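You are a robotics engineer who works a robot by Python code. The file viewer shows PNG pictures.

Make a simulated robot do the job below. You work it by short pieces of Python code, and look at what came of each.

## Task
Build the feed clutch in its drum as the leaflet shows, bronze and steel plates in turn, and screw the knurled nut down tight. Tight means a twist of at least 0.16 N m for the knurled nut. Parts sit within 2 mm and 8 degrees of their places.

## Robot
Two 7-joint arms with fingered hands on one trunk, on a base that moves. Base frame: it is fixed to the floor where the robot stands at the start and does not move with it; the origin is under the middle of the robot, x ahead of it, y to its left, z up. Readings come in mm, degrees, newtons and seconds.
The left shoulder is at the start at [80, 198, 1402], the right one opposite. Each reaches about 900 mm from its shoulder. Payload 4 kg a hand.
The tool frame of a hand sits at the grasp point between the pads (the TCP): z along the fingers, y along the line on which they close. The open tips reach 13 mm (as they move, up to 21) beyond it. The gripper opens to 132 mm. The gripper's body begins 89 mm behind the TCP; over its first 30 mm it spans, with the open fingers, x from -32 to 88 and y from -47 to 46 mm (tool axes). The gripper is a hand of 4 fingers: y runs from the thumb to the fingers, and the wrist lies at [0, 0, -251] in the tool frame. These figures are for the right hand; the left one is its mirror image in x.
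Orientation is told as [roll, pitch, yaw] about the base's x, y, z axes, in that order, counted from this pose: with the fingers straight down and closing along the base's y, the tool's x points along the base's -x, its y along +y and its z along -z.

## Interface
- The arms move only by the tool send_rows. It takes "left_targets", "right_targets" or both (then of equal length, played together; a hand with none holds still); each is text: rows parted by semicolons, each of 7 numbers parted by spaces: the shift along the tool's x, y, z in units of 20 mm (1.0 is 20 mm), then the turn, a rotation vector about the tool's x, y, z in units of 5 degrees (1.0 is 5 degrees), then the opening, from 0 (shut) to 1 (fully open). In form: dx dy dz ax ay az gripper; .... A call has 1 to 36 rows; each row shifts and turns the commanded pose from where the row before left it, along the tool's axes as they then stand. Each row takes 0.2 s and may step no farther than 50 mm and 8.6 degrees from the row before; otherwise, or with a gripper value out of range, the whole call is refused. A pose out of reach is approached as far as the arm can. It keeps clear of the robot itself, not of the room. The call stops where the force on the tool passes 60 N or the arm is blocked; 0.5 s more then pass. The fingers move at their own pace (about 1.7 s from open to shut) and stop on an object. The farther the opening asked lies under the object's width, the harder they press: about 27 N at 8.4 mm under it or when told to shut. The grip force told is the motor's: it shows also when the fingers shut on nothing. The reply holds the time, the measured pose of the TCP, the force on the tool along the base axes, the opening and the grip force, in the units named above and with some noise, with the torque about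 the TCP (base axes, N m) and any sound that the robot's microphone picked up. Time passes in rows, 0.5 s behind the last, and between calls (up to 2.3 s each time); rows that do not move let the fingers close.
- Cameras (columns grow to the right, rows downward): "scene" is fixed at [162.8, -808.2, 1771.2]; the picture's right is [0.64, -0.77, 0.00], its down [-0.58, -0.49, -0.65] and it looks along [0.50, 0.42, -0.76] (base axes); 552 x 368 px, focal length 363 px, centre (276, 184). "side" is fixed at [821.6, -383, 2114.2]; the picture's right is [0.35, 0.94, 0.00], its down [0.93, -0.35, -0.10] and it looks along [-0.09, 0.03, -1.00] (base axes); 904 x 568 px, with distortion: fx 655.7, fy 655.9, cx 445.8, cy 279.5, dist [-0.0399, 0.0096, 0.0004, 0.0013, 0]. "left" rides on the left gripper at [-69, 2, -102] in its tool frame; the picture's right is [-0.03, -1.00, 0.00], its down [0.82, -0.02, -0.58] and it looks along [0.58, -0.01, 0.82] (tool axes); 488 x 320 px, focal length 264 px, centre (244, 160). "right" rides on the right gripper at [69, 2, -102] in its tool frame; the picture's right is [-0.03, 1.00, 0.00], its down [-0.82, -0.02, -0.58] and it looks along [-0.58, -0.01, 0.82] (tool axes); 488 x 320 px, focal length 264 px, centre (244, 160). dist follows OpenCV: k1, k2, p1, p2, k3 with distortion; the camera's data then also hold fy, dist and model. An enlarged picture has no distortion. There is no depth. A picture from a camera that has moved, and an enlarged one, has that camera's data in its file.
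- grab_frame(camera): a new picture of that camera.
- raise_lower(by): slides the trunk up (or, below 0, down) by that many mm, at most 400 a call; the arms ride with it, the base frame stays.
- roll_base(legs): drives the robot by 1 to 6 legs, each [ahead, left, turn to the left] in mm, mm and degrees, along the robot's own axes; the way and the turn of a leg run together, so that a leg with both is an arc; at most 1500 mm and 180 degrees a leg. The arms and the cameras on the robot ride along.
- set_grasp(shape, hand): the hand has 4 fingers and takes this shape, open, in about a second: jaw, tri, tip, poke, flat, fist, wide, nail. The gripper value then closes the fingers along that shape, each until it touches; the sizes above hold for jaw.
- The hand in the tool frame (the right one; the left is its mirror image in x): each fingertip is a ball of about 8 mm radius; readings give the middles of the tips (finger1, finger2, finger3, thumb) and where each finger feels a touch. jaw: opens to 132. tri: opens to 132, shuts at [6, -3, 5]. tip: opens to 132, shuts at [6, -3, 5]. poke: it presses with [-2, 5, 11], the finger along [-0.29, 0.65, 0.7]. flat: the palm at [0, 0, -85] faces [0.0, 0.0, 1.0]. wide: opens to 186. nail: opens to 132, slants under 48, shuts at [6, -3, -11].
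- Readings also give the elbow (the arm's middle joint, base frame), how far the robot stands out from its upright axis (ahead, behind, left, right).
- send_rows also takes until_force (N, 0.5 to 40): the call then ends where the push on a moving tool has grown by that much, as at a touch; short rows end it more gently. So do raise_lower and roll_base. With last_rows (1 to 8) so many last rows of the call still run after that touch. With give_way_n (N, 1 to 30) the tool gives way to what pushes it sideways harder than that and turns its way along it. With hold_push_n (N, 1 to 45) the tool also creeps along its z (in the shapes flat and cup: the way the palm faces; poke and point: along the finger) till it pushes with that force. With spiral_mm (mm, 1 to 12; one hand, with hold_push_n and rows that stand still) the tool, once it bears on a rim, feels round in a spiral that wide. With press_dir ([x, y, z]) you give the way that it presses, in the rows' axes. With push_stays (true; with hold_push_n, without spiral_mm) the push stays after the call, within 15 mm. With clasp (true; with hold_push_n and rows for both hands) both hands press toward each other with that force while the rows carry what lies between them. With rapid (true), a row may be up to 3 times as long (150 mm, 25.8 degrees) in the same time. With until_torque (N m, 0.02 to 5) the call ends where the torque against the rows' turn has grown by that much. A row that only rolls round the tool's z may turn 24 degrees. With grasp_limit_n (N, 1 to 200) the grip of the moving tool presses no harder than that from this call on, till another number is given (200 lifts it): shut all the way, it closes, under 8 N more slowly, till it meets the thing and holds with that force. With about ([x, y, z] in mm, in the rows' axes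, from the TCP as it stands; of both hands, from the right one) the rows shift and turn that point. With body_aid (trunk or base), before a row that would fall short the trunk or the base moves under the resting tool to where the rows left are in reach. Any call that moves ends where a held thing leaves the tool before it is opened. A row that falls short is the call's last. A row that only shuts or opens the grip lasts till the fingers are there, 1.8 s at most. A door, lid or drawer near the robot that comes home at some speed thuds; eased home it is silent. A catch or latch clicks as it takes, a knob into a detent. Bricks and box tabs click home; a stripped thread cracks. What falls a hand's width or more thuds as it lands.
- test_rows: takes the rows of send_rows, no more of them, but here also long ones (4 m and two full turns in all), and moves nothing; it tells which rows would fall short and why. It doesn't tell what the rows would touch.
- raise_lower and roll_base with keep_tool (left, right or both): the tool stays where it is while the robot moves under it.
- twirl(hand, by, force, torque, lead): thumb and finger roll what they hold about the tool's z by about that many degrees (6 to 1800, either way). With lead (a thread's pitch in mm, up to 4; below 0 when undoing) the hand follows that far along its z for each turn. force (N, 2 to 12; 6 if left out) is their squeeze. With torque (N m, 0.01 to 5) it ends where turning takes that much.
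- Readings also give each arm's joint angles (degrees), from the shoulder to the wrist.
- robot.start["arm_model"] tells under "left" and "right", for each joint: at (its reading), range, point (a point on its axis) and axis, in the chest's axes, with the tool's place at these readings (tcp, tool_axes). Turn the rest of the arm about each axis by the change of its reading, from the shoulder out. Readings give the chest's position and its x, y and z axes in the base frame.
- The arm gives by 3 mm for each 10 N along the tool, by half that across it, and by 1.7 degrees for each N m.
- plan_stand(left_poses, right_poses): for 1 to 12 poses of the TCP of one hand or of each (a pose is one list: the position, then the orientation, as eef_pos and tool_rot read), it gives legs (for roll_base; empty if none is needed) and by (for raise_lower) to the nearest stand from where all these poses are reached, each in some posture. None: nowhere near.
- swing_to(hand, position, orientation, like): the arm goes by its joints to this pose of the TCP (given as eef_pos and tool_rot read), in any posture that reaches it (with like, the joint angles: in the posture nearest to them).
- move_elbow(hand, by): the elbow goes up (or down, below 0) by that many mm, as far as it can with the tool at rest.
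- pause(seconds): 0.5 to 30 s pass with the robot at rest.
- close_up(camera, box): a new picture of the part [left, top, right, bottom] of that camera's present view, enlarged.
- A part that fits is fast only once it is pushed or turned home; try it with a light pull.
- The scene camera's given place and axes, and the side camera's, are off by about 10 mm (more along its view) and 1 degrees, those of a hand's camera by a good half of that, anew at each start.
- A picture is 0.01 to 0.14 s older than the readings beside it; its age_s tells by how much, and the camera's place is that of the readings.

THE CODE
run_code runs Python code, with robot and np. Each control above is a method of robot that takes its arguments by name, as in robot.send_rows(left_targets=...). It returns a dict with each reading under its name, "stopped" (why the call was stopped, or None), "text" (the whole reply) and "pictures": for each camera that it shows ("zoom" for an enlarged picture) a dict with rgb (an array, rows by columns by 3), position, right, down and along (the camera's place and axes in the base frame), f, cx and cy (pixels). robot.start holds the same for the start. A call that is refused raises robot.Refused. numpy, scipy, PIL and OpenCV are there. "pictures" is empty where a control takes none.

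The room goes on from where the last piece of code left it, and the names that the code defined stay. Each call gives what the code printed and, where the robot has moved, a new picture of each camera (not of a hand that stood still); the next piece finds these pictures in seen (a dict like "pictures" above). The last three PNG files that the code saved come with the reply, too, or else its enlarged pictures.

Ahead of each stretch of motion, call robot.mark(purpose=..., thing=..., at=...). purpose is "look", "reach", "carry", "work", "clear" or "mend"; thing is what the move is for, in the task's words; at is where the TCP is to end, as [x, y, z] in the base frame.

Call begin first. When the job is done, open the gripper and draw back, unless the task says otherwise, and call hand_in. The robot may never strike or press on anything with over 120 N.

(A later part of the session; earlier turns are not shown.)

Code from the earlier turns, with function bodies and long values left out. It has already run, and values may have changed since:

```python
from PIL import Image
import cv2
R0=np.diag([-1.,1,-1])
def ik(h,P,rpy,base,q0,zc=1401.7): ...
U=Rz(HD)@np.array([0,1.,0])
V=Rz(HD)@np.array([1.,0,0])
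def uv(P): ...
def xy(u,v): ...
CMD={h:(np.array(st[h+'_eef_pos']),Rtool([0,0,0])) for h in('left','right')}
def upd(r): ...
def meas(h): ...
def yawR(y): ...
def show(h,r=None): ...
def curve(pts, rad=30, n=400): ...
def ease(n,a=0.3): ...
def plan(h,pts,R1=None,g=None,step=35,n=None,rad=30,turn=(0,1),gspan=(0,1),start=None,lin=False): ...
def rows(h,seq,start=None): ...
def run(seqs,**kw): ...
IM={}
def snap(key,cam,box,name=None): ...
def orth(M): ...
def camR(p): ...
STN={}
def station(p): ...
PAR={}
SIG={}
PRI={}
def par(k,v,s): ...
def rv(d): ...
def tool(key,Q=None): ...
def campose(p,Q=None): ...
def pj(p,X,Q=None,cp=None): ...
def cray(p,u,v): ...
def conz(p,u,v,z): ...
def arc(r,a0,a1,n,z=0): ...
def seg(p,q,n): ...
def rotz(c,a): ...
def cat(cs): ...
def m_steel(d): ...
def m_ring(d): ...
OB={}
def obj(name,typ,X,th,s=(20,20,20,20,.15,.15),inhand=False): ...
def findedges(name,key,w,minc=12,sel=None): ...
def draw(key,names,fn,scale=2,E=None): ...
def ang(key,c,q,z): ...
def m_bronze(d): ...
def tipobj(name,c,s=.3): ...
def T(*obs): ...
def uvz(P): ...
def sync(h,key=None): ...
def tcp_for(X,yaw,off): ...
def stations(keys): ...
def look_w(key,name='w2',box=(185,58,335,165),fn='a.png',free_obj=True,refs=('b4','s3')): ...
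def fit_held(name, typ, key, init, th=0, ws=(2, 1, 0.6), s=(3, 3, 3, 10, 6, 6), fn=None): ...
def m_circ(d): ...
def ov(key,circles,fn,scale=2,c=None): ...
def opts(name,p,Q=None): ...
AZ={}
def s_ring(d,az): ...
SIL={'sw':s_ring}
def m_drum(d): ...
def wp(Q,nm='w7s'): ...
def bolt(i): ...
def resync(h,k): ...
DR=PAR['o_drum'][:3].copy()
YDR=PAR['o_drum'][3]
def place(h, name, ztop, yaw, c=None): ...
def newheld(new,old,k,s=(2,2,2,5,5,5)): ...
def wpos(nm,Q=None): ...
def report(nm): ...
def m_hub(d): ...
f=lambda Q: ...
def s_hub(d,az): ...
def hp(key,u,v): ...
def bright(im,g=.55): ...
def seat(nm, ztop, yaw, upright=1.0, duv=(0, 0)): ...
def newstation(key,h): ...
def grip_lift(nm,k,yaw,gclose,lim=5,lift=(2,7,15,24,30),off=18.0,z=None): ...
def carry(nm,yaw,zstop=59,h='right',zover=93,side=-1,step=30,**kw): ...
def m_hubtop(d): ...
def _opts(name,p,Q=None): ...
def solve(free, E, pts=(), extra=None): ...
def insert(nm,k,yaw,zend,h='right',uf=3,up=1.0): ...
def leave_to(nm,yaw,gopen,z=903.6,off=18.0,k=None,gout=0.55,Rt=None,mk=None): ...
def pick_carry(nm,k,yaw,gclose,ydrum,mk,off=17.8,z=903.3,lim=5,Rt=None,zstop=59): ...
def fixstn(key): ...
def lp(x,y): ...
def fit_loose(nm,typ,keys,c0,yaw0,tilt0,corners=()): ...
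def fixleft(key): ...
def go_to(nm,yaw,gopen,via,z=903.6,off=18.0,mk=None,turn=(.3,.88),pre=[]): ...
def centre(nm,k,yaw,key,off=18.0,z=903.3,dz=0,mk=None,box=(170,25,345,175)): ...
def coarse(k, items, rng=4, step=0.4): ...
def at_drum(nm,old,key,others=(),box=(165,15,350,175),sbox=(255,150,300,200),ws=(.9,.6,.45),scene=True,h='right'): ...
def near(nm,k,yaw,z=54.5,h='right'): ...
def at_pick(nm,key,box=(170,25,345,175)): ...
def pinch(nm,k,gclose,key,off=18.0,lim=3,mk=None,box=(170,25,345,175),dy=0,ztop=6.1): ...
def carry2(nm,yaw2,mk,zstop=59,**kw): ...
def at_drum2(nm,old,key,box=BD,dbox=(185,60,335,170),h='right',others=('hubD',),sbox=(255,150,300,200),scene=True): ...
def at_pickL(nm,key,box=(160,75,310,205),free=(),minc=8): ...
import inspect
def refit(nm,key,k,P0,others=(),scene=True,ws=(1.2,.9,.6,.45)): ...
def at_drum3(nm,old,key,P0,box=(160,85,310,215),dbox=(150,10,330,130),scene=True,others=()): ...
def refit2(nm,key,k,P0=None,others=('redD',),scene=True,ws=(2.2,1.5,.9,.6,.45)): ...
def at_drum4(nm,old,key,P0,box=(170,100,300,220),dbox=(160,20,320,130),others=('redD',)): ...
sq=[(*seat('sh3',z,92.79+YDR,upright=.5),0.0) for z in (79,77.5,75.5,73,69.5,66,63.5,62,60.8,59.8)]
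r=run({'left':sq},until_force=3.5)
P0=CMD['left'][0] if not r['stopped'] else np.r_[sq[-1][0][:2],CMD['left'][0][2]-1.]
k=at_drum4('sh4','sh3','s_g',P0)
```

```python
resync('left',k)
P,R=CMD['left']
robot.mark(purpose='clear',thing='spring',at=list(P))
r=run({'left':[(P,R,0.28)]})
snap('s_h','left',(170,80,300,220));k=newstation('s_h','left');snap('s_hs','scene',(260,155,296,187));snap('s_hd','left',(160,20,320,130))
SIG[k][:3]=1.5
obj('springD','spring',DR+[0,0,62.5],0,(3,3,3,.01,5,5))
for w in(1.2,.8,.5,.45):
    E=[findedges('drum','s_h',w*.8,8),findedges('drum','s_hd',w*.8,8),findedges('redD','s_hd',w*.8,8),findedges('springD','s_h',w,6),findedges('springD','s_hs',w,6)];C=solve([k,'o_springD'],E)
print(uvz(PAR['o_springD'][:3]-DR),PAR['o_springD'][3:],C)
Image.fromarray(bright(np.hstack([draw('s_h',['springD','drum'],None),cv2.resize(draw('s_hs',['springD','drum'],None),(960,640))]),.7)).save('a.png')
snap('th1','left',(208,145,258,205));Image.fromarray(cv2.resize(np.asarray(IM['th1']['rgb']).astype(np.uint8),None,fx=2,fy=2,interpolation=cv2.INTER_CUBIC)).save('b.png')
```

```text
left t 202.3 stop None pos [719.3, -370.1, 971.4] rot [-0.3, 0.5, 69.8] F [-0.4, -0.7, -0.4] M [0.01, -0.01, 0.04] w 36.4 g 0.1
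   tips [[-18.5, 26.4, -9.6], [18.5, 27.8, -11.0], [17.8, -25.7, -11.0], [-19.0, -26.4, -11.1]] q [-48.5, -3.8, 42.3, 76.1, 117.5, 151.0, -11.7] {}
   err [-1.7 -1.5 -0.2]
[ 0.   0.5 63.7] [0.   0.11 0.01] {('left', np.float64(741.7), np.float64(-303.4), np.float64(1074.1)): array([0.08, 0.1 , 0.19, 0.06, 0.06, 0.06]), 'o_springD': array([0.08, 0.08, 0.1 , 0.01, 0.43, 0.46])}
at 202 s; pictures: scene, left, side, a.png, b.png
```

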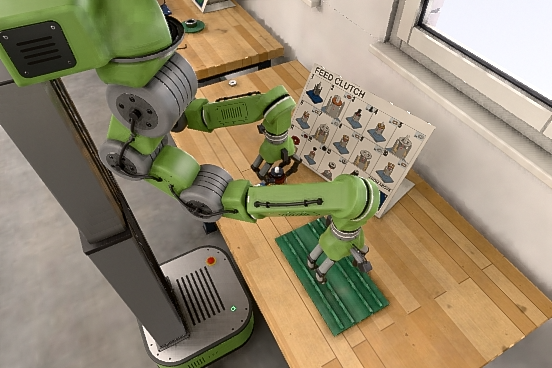

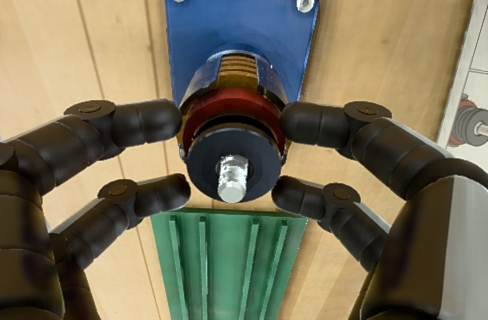

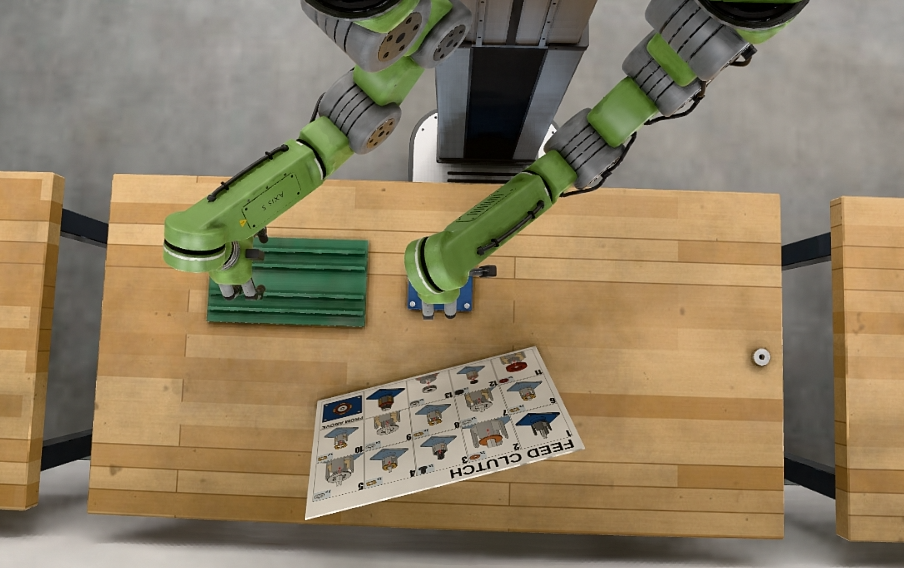

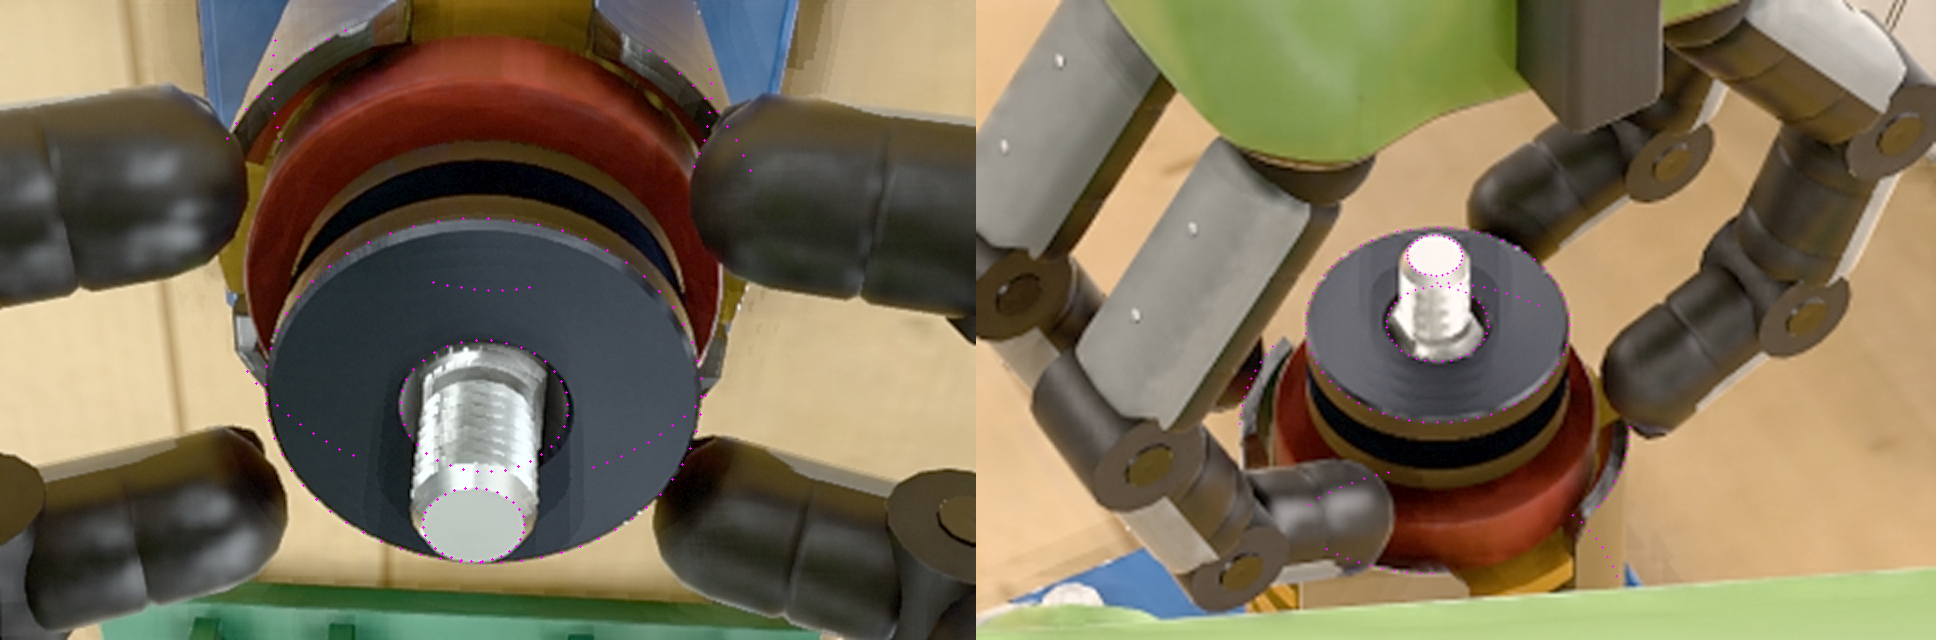

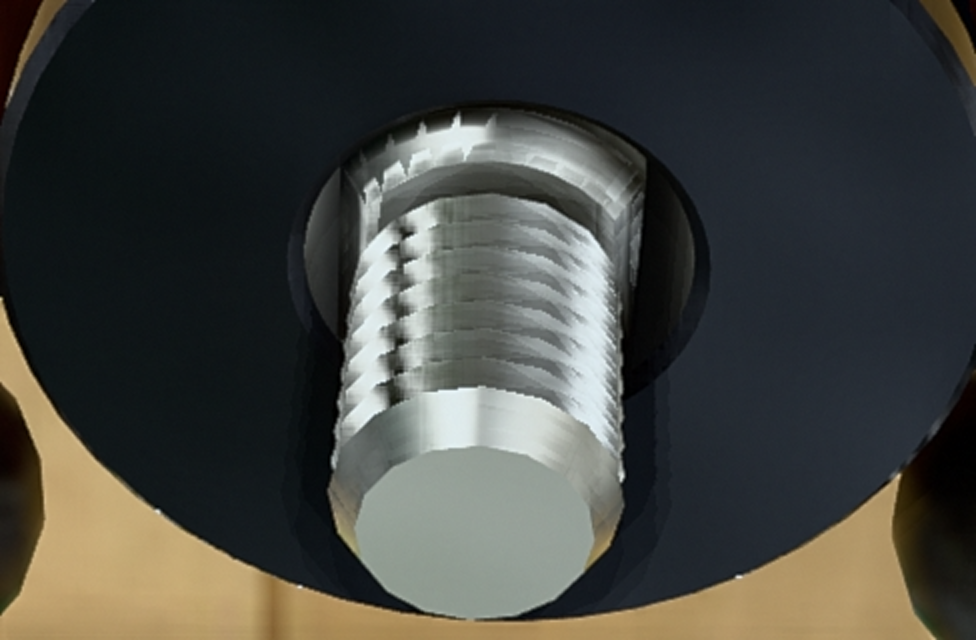

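```python
resync('left',k)
P,R=CMD['left'];N=PAR['o_nut'][:3]
Pe=np.r_[N[:2],897.]
pts=[P+[0,0,45],np.r_[xy(200,815),1005],np.r_[N[:2]-40*U[:2]-12*V[:2],965],Pe]
sq=plan('left',pts,yawR(156),g=0.25,step=46,rad=50,turn=(.1,.92),gspan=(.4,.7))
t=robot.test_rows(left_targets=rows('left',sq))['text'];print(len(sq),t)
print([np.round(uvz(s[0])).tolist() for s in sq])
assert 'every row is in reach' in t
robot.mark(purpose='reach',thing='knurled nut',at=list(Pe))
r=run({'left':sq})
k=at_pickL('nut','n_a',box=(180,75,290,180),minc=5)
```

```text
21 every row is in reach
left fingertips at the last pose, as now bent (base frame): [[1033.0, 125.0, 909.0], [1066.0, 110.0, 910.0], [1087.0, 158.0, 910.0], [1053.0, 173.0, 910.0]]
[[-68.0, 807.0, 978.0], [-66.0, 807.0, 992.0], [-53.0, 807.0, 1008.0], [-27.0, 808.0, 1014.0], [8.0, 809.0, 1013.0], [49.0, 810.0, 1011.0], [93.0, 812.0, 1010.0], [136.0, 813.0, 1008.0], [180.0, 816.0, 1006.0], [222.0, 824.0, 1002.0], [264.0, 837.0, 996.0], [304.0, 851.0, 991.0], [345.0, 865.0, 985.0], [386.0, 879.0, 980.0], [427.0, 893.0, 974.0], [466.0, 906.0, 967.0], [495.0, 916.0, 952.0], [514.0, 921.0, 932.0], [524.0, 925.0, 915.0], [531.0, 927.0, 903.0], [535.0, 928.0, 897.0]]
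left t 208.0 stop None pos [1059.4, 142.7, 898.1] rot [0.1, -0.1, 155.9] F [1.0, -0.1, -0.3] M [0.0, 0.01, 0.0] w 32.9 g 0.1
   tips [[-18.1, 25.0, -10.7], [18.3, 25.1, -11.9], [17.9, -24.4, -11.1], [-18.9, -25.5, -10.8]] q [36.3, 18.5, 17.8, 63.6, 136.6, 124.4, 8.7] {}
   err [-2.  -0.   1.1]
coarse -1.6 -0.4
nut in tool [ 1.92 -1.    8.94] yaw rel -155.99 tool-cmd [-2.13 -0.13  0.84] [0.28 0.17 0.51]
at 208 s; pictures: scene, left, side, a.png
```

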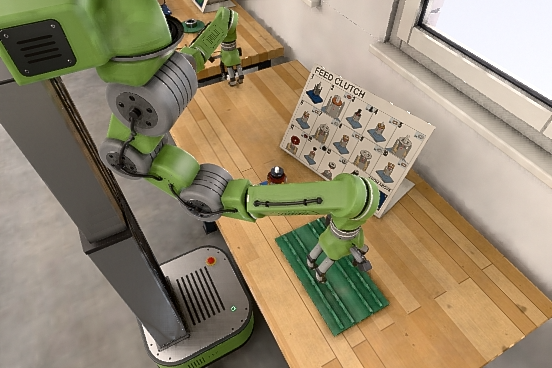

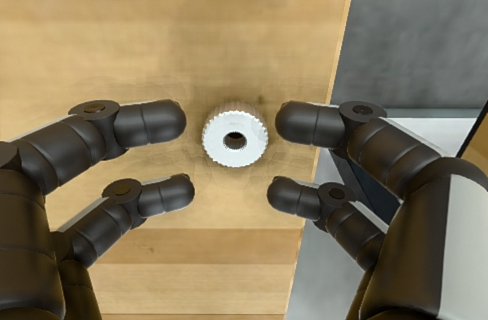

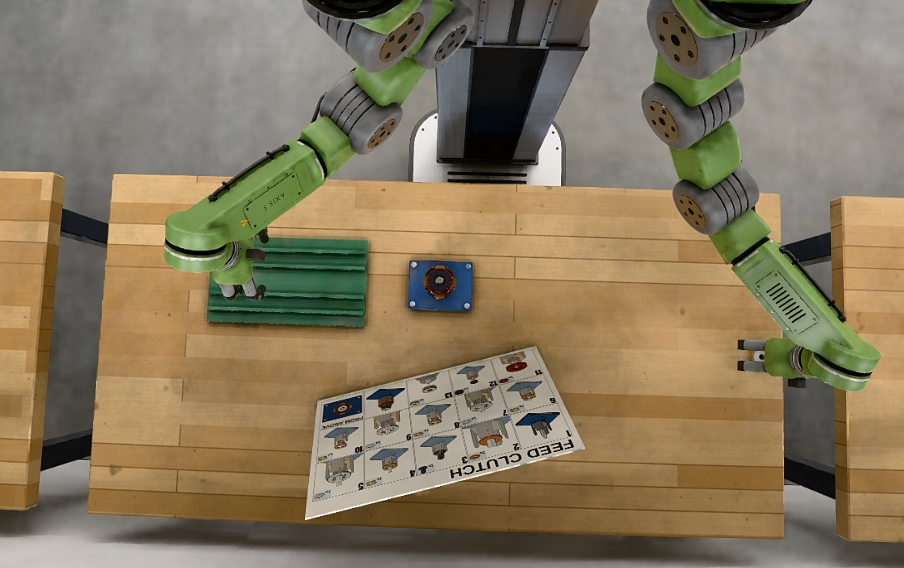

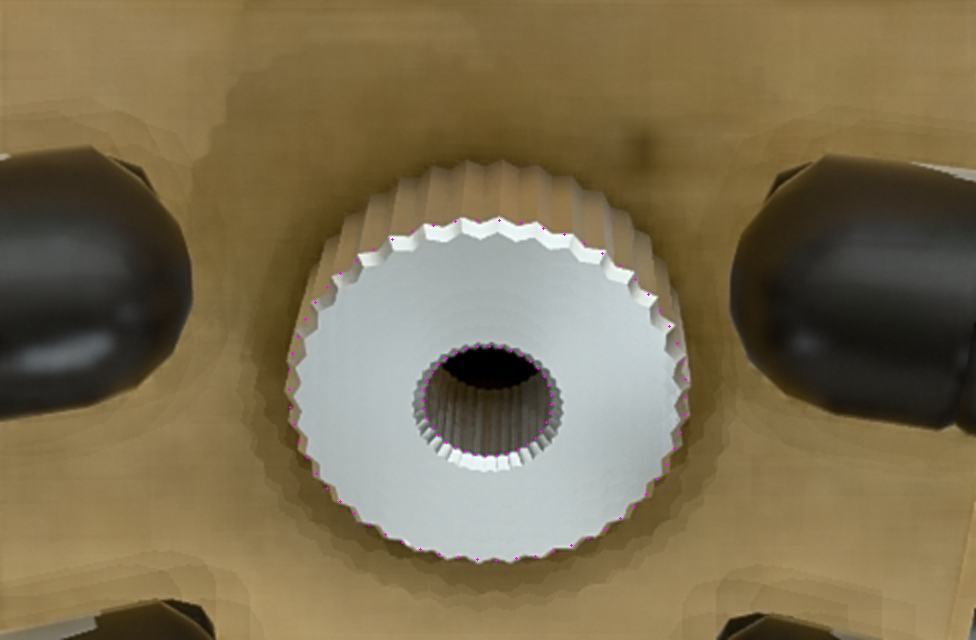

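```python
N=PAR['o_nut'][:3]
ov('n_a',[(16,N[2]),(15.2,N[2]+.8),(16,N[2]-9),(16,N[2]-10.4),(16,N[2]-12),(5.06,N[2]-10)],'a.png',scale=3,c=N)
print(N,tool(k))
```

```text
[1061.35  142.7   888.89] (array([1059.22,  142.57,  897.84]), array([[ 0.91, -0.41, -0.  ],
       [-0.41, -0.91,  0.  ],
       [-0.  ,  0.  , -1.  ]]))
at 208 s; pictures: a.png
```

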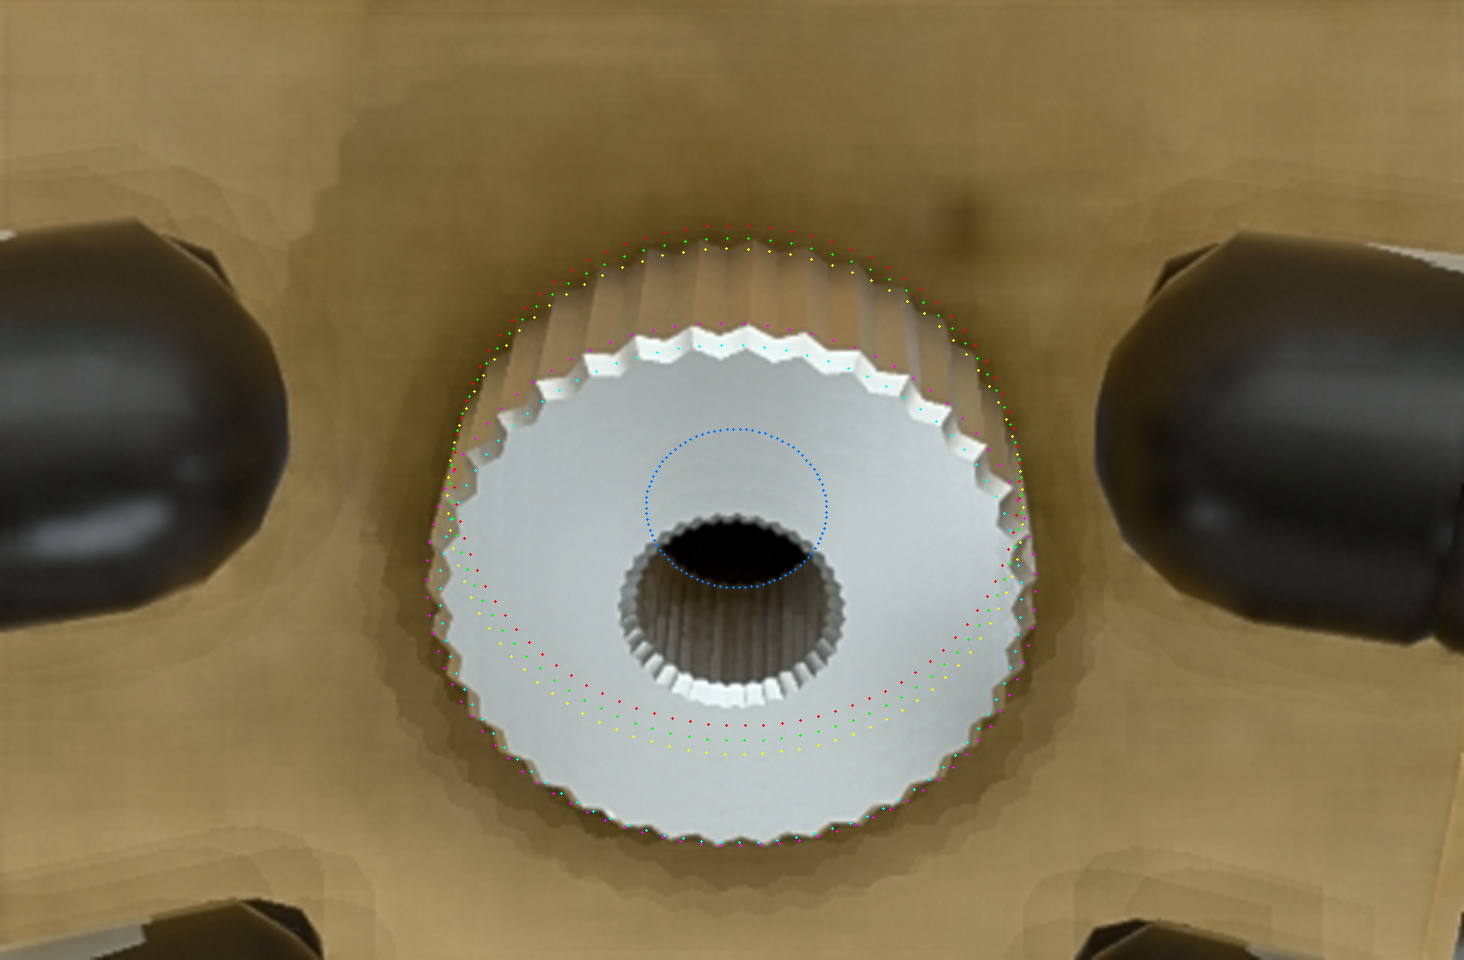

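```python
resync('left',k)
R=yawR(156)
# the four tips close on a point 0.6 mm to the tool's -y
C0=np.r_[N[:2],0]-R@np.array([0,-.5,0])
sq=[(np.r_[C0[:2],z],R,0.25) for z in (892,885,880,877.2,876.3)]
robot.mark(purpose='reach',thing='knurled nut',at=list(sq[-1][0]))
r=run({'left':sq},until_force=2.5)
k=at_pickL('nut','n_b',box=(180,100,290,205),minc=5)
```

```text
left t 209.5 stop None pos [1061.7, 141.4, 877.5] rot [0.1, -0.1, 155.8] F [0.3, -0.6, 0.0] M [-0.02, -0.05, -0.03] w 32.9 g 0.0
   tips [[-18.1, 25.0, -10.7], [18.3, 25.1, -11.9], [17.9, -24.4, -11.1], [-18.9, -25.5, -10.8]] q [36.2, 20.3, 14.6, 61.3, 140.0, 118.6, 12.1] {'left_touch': [None, [19.0, 19.3, -3.6], None, None]}
   err [ 0.6 -0.8  1.2]
coarse 1.2 -0.0
nut in tool [ -0.86   0.15 -12.36] yaw rel -155.89 tool-cmd [1.01 0.23 0.23] [0.27 0.17 0.42]
at 209 s; pictures: scene, left, side, a.png
```

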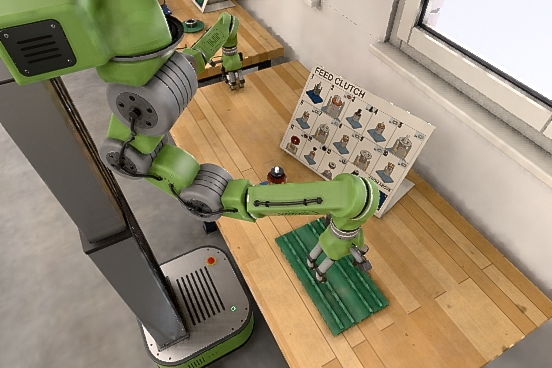

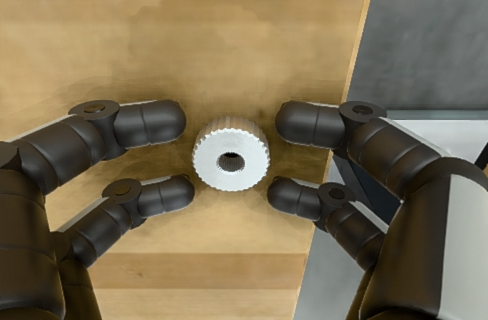

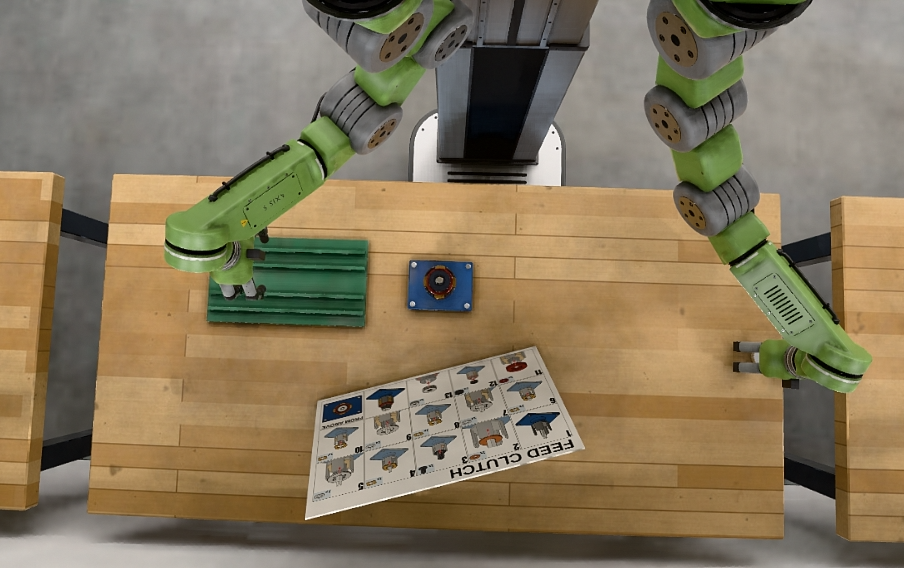

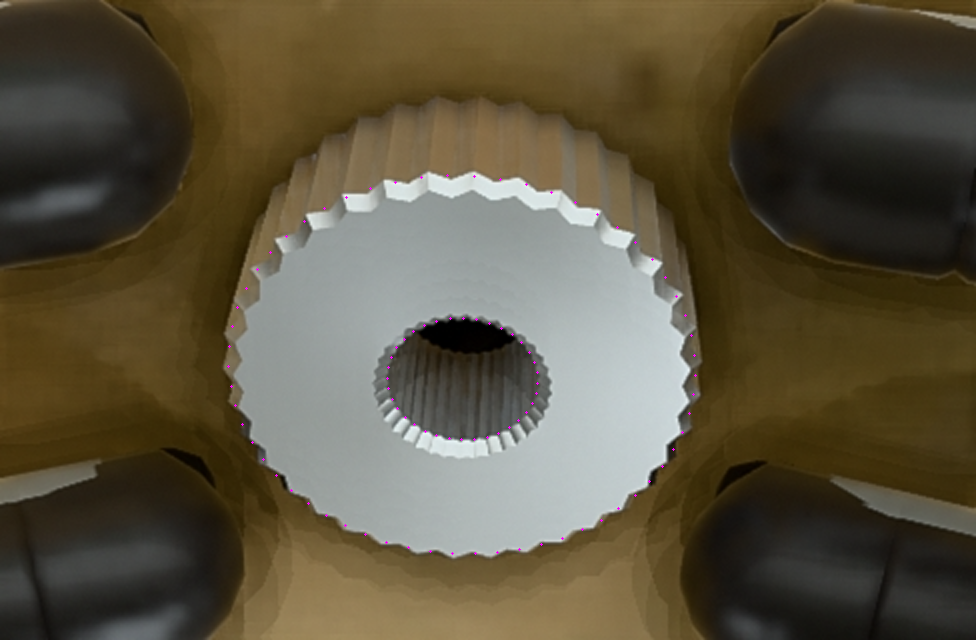

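```python
resync('left',k)
P=np.r_[C0[:2],876.8]
r=run({'left':[(P,R,0.25),(P,R,0.0)]},grasp_limit_n=6)
snap('n_c','left',(180,100,290,205),'a.png')
if r['left_gripper_width']>3:
    robot.mark(purpose='carry',thing='knurled nut',at=list(P+[0,0,20]))
    r=run({'left':[(P+[0,0,z],R,0.0) for z in (4,12,20)]})
    snap('n_d','left',(180,100,290,205))
    fit_held('nh0','nut','n_c',(0,-0.6,-12.3),ws=(1.5,1,.6,.5),s=(3,3,3,.01,6,6))
    fit_held('nh1','nut','n_d',(0,-0.6,-12.3),ws=(1.5,1,.6,.5),s=(3,3,3,.01,6,6),fn='b.png')
```

```text
left t 211.1 stop None pos [1061.4, 141.0, 878.0] rot [-0.3, 0.1, 156.0] F [-0.9, -0.8, -0.2] M [0.0, 0.02, 0.05] w 10.7 g 5.0
   tips [[-18.2, 12.7, -10.7], [18.3, 11.9, -10.5], [18.3, -13.2, -11.3], [-18.7, -15.0, -11.5]] q [36.0, 19.6, 14.9, 62.2, 139.8, 118.6, 12.3] {'left_touch': [[-14.0, 6.9, -4.1], [13.1, 7.0, -9.0], [14.2, -8.6, -4.5], [-14.0, -10.3, -5.8]]}
   err [ 0.3 -1.2  1.2]
left t 212.2 stop None pos [1060.4, 140.3, 897.6] rot [-0.3, 0.1, 156.0] F [0.2, -0.4, -1.1] M [0.02, 0.01, -0.01] w 11.5 g 5.0
   tips [[-18.2, 12.7, -10.7], [18.3, 11.9, -10.5], [18.3, -13.2, -11.3], [-18.7, -15.0, -11.5]] q [36.0, 18.4, 17.7, 63.8, 136.9, 123.5, 9.4] {'left_touch': [[-14.2, 8.3, -4.4], [12.8, 8.4, -10.1], [14.2, -8.9, -5.2], [-14.2, -9.8, -6.0]]}
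   err [-0.7 -1.9  0.8]
nh0 in tool [  0.33  -0.55 -11.61] yaw -0.0 tilt [-0.7  0.8] +- [0.55 0.12 0.75 0.01 1.17 1.06] n 86
nh1 in tool [  1.67  -0.67 -10.33] yaw 0.0 tilt [0.1 3. ] +- [0.54 0.11 0.73 0.01 1.23 1.11] n 83
at 212 s; pictures: scene, left, side, a.png, b.png
```

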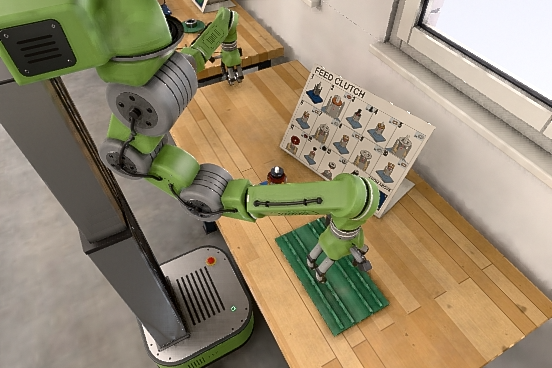

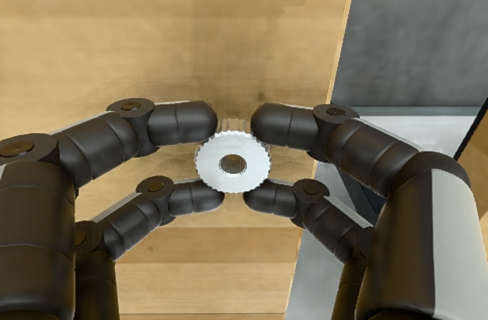

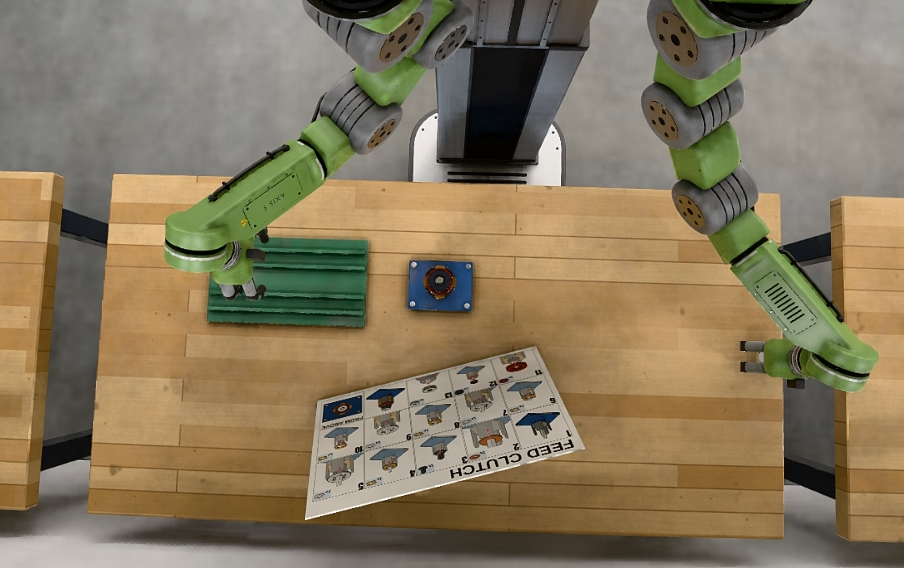

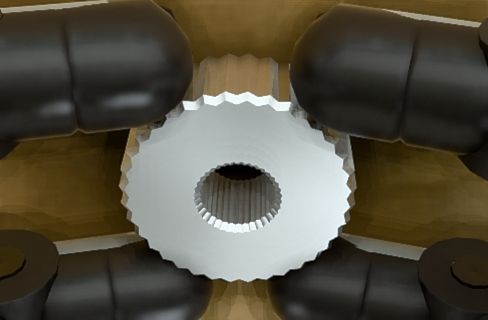

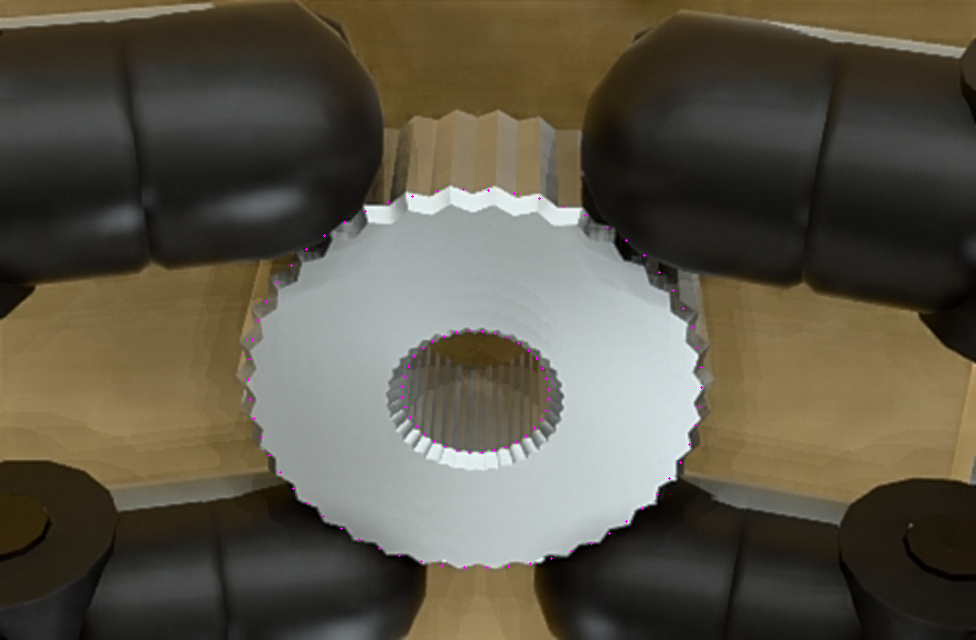

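```python
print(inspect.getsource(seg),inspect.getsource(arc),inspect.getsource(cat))
NT=36
def s_nut(d,az):
    rt,rv_,c,H,rh,ch,wv=d
    cs=[]
    def pt(r,a,z): return [r*np.cos(np.radians(a)),r*np.sin(np.radians(a)),z]
    def e(p,q):
        p=np.array(p);q=np.array(q);t=(q-p)/np.linalg.norm(q-p)
        return (np.array([p+(q-p)*.5]),np.array([t]))
    st=360/NT
    for i in range(NT):
        a=i*st
        for s in(-1,1):
            da=abs((a+s*st/4-az+180)%360-180)
            if da<55:
                cs.append(e(pt(rt,a,-c),pt(rv_,a+s*st/2,-c)))
                cs.append(e(pt(rt-c,a,0),pt(rv_-c*wv,a+s*st/2,0)))
            if da<28: cs.append(e(pt(rt,a,-H+c),pt(rv_,a+s*st/2,-H+c)))
            if da>125: cs.append(e(pt(rt-c,a,0),pt(rv_-c*wv,a+s*st/2,0)))
            if 55<da<125: cs.append(e(pt(rt-c,a,0),pt(rv_-c*wv,a+s*st/2,0)))
    cs.append(arc(rh+ch,0,360,36,0));cs.append(arc(rh,az+110,az+250,14,-ch));cs.append(arc(rh,az+140,az+220,10,-H+ch))
    return cat(cs)
SIL['knut']=s_nut;par('d_knut',[16,15.1,.8,12,5.1,.8,1],[.3,.3,.2,.4,.3,.3,.2])
best=[]
for th in np.arange(0,10,1.):
    obj('nutT','knut',PAR['o_nut'][:3]+[0,0,.8],th,(1,1,1,3,.1,.1))
    s=0
    for key in('n_a','n_b'):
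        E=findedges('nutT',key,.35,4);p=IM[key];r_=((pj(p,opts('nutT',p)[0][E['idx']])-E['q'])*E['n']).sum(1);s+=np.exp(-r_**2/2).sum()
    best.append((s,th))
print(best)
th=max(best)[1];obj('nutT','knut',PAR['o_nut'][:3]+[0,0,.8],th,(1,1,1,3,.1,.1))
ka,kb=station(IM['n_a']),station(IM['n_b'])
for w in(.4,.3,.3):
    E=[findedges('nutT',key,w,4) for key in('n_a','n_b','nt1')]+[findedges('nutT','nt0',w,4)];C=solve(['o_nutT','d_knut',ka,kb],E)
print(PAR['o_nutT'],PAR['d_knut'],C['d_knut'],[len(e['idx']) for e in E])
print(tool(ka)[0],tool(kb)[0])
draw('n_b',['nutT'],'a.png',3);draw('nt1',['nutT'],'b.png',1)
```

```text
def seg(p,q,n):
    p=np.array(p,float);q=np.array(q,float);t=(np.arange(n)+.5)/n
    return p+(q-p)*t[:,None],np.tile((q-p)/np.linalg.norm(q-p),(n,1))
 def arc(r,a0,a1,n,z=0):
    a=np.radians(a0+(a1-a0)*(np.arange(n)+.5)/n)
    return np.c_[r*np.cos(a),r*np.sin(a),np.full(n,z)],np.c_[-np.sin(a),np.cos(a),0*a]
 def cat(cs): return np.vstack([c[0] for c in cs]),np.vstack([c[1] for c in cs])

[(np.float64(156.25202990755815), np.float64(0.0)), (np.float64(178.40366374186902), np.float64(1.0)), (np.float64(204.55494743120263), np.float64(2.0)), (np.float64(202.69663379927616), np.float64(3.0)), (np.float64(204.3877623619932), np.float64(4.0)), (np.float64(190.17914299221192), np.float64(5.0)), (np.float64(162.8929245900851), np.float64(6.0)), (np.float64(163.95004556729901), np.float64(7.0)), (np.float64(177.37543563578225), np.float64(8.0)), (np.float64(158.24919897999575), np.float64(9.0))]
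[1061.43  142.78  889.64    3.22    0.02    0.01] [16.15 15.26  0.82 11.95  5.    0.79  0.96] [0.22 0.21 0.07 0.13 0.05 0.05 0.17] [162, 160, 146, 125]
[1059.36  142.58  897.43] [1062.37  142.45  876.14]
at 212 s; pictures: a.png, b.png
```

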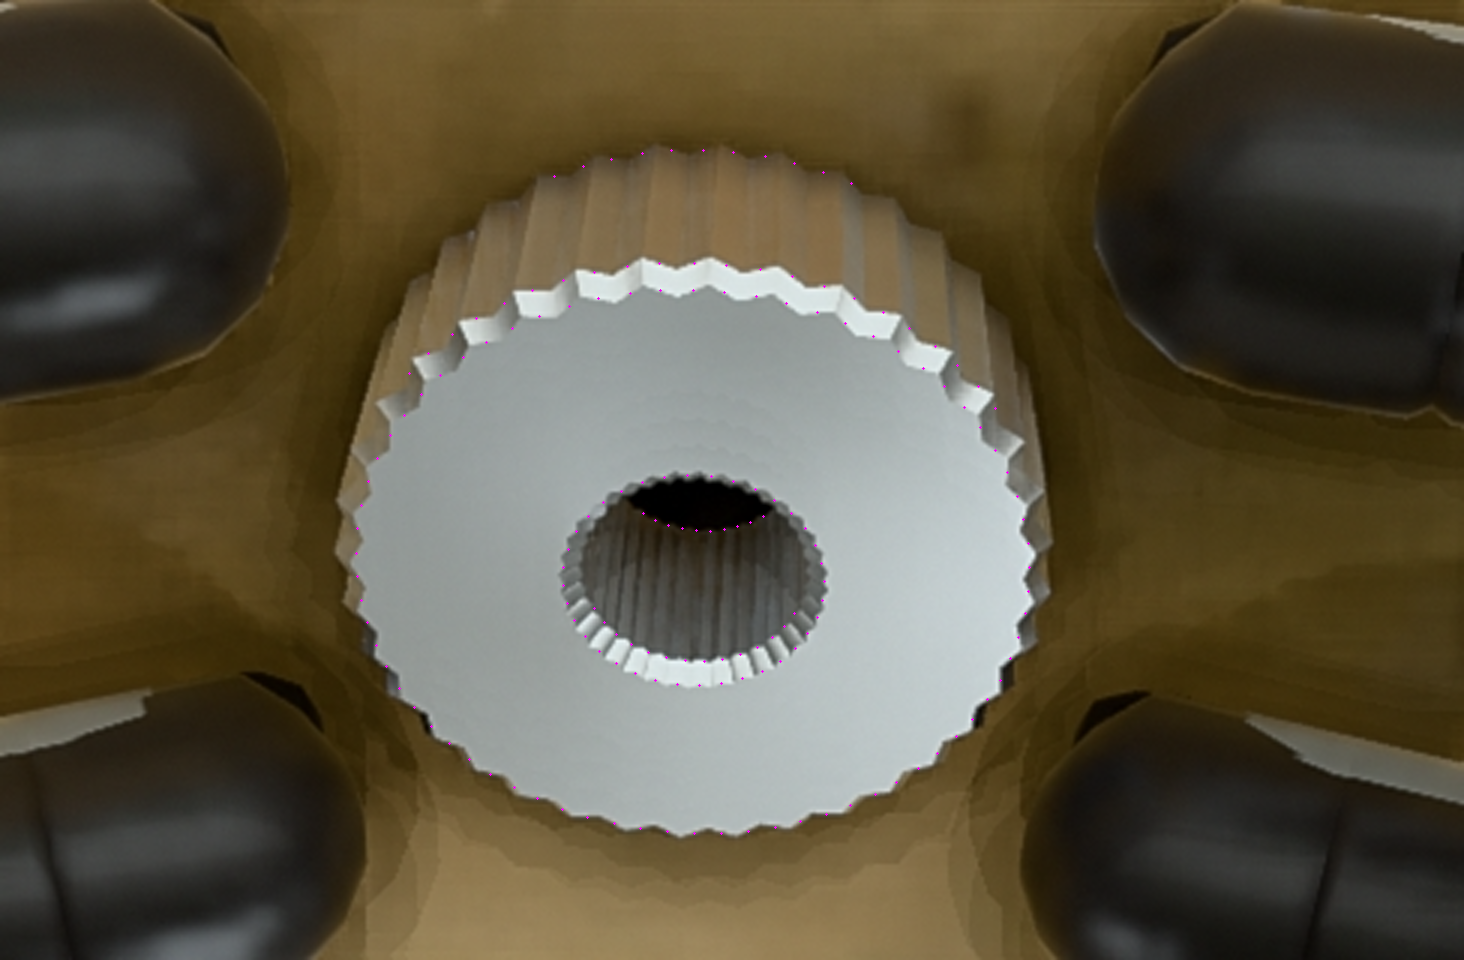

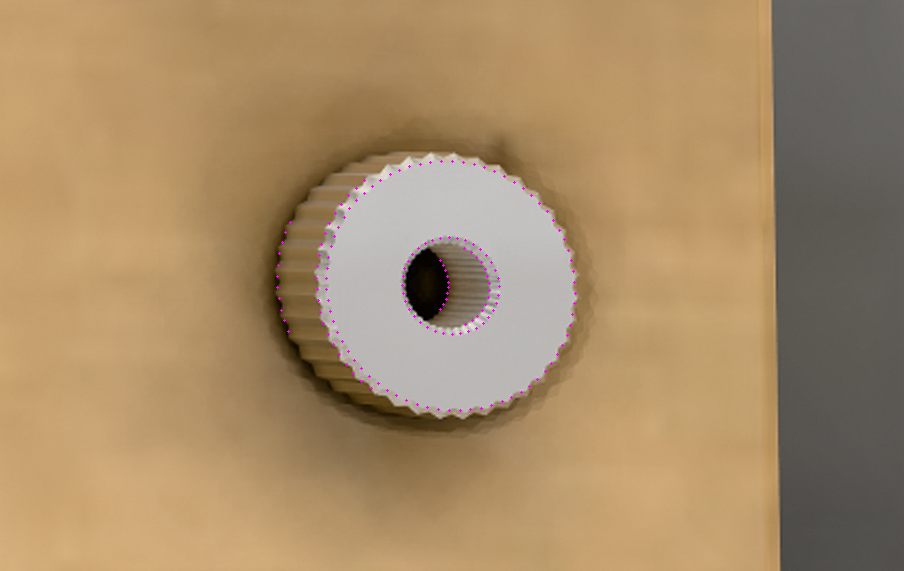

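```python
def score(nm,key,w=.35):
    E=findedges(nm,key,w,4);p=IM[key];r_=((pj(p,opts(nm,p)[0][E['idx']])-E['q'])*E['n']).sum(1);return np.exp(-r_**2/2).sum()
def fit_nut(nm,key,init,tilt=(0,0),ths=np.arange(-5,5,2.),fn=None,stn=None):
    campose(IM[key]);res=[]
    for th in ths:
        AZ.pop((nm,id(IM[key])),None)
        obj(nm,'knut',R0@np.array(init,float),th,(3,3,3,6,6,6),True);PAR['o_'+nm][4:]=tilt
        if stn: OB[nm]['stn']=stn
        for w in(.8,.5,.35,.3):
            E=[findedges(nm,key,w,4)];C=solve(['o_'+nm],E)
        res.append((score(nm,key),PAR['o_'+nm].copy(),AZ[(nm,id(IM[key]))],C['o_'+nm]))
    s,d,az,C=max(res,key=lambda x:x[0]);PAR['o_'+nm]=d;AZ[(nm,id(IM[key]))]=az;PRI['o_'+nm]=d.copy()
    print(nm,'in tool',(R0@d[:3]).round(2),'yaw',round(d[3],2),'tilt',d[4:].round(1),'+-',C,'scores',[round(x[0]) for x in res])
    if fn: draw(key,[nm],fn,3)
fit_nut('nk0','n_c',(0,-.6,-12.8),fn='a.png')
fit_nut('nk1','n_d',(0.3,-.6,-12.8),fn='b.png')
```

```text
nk0 in tool [ -0.15  -0.78 -13.27] yaw 5.55 tilt [ 0.2 -0.2] +- [0.27 0.06 0.38 0.4  0.67 0.49] scores [148, 148, 147, 149, 149]
nk1 in tool [ -0.24  -0.76 -13.86] yaw 5.62 tilt [0.1 0. ] +- [0.27 0.06 0.39 0.4  0.67 0.55] scores [144, 143, 142, 145, 146]
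at 212 s; pictures: a.png, b.png
```

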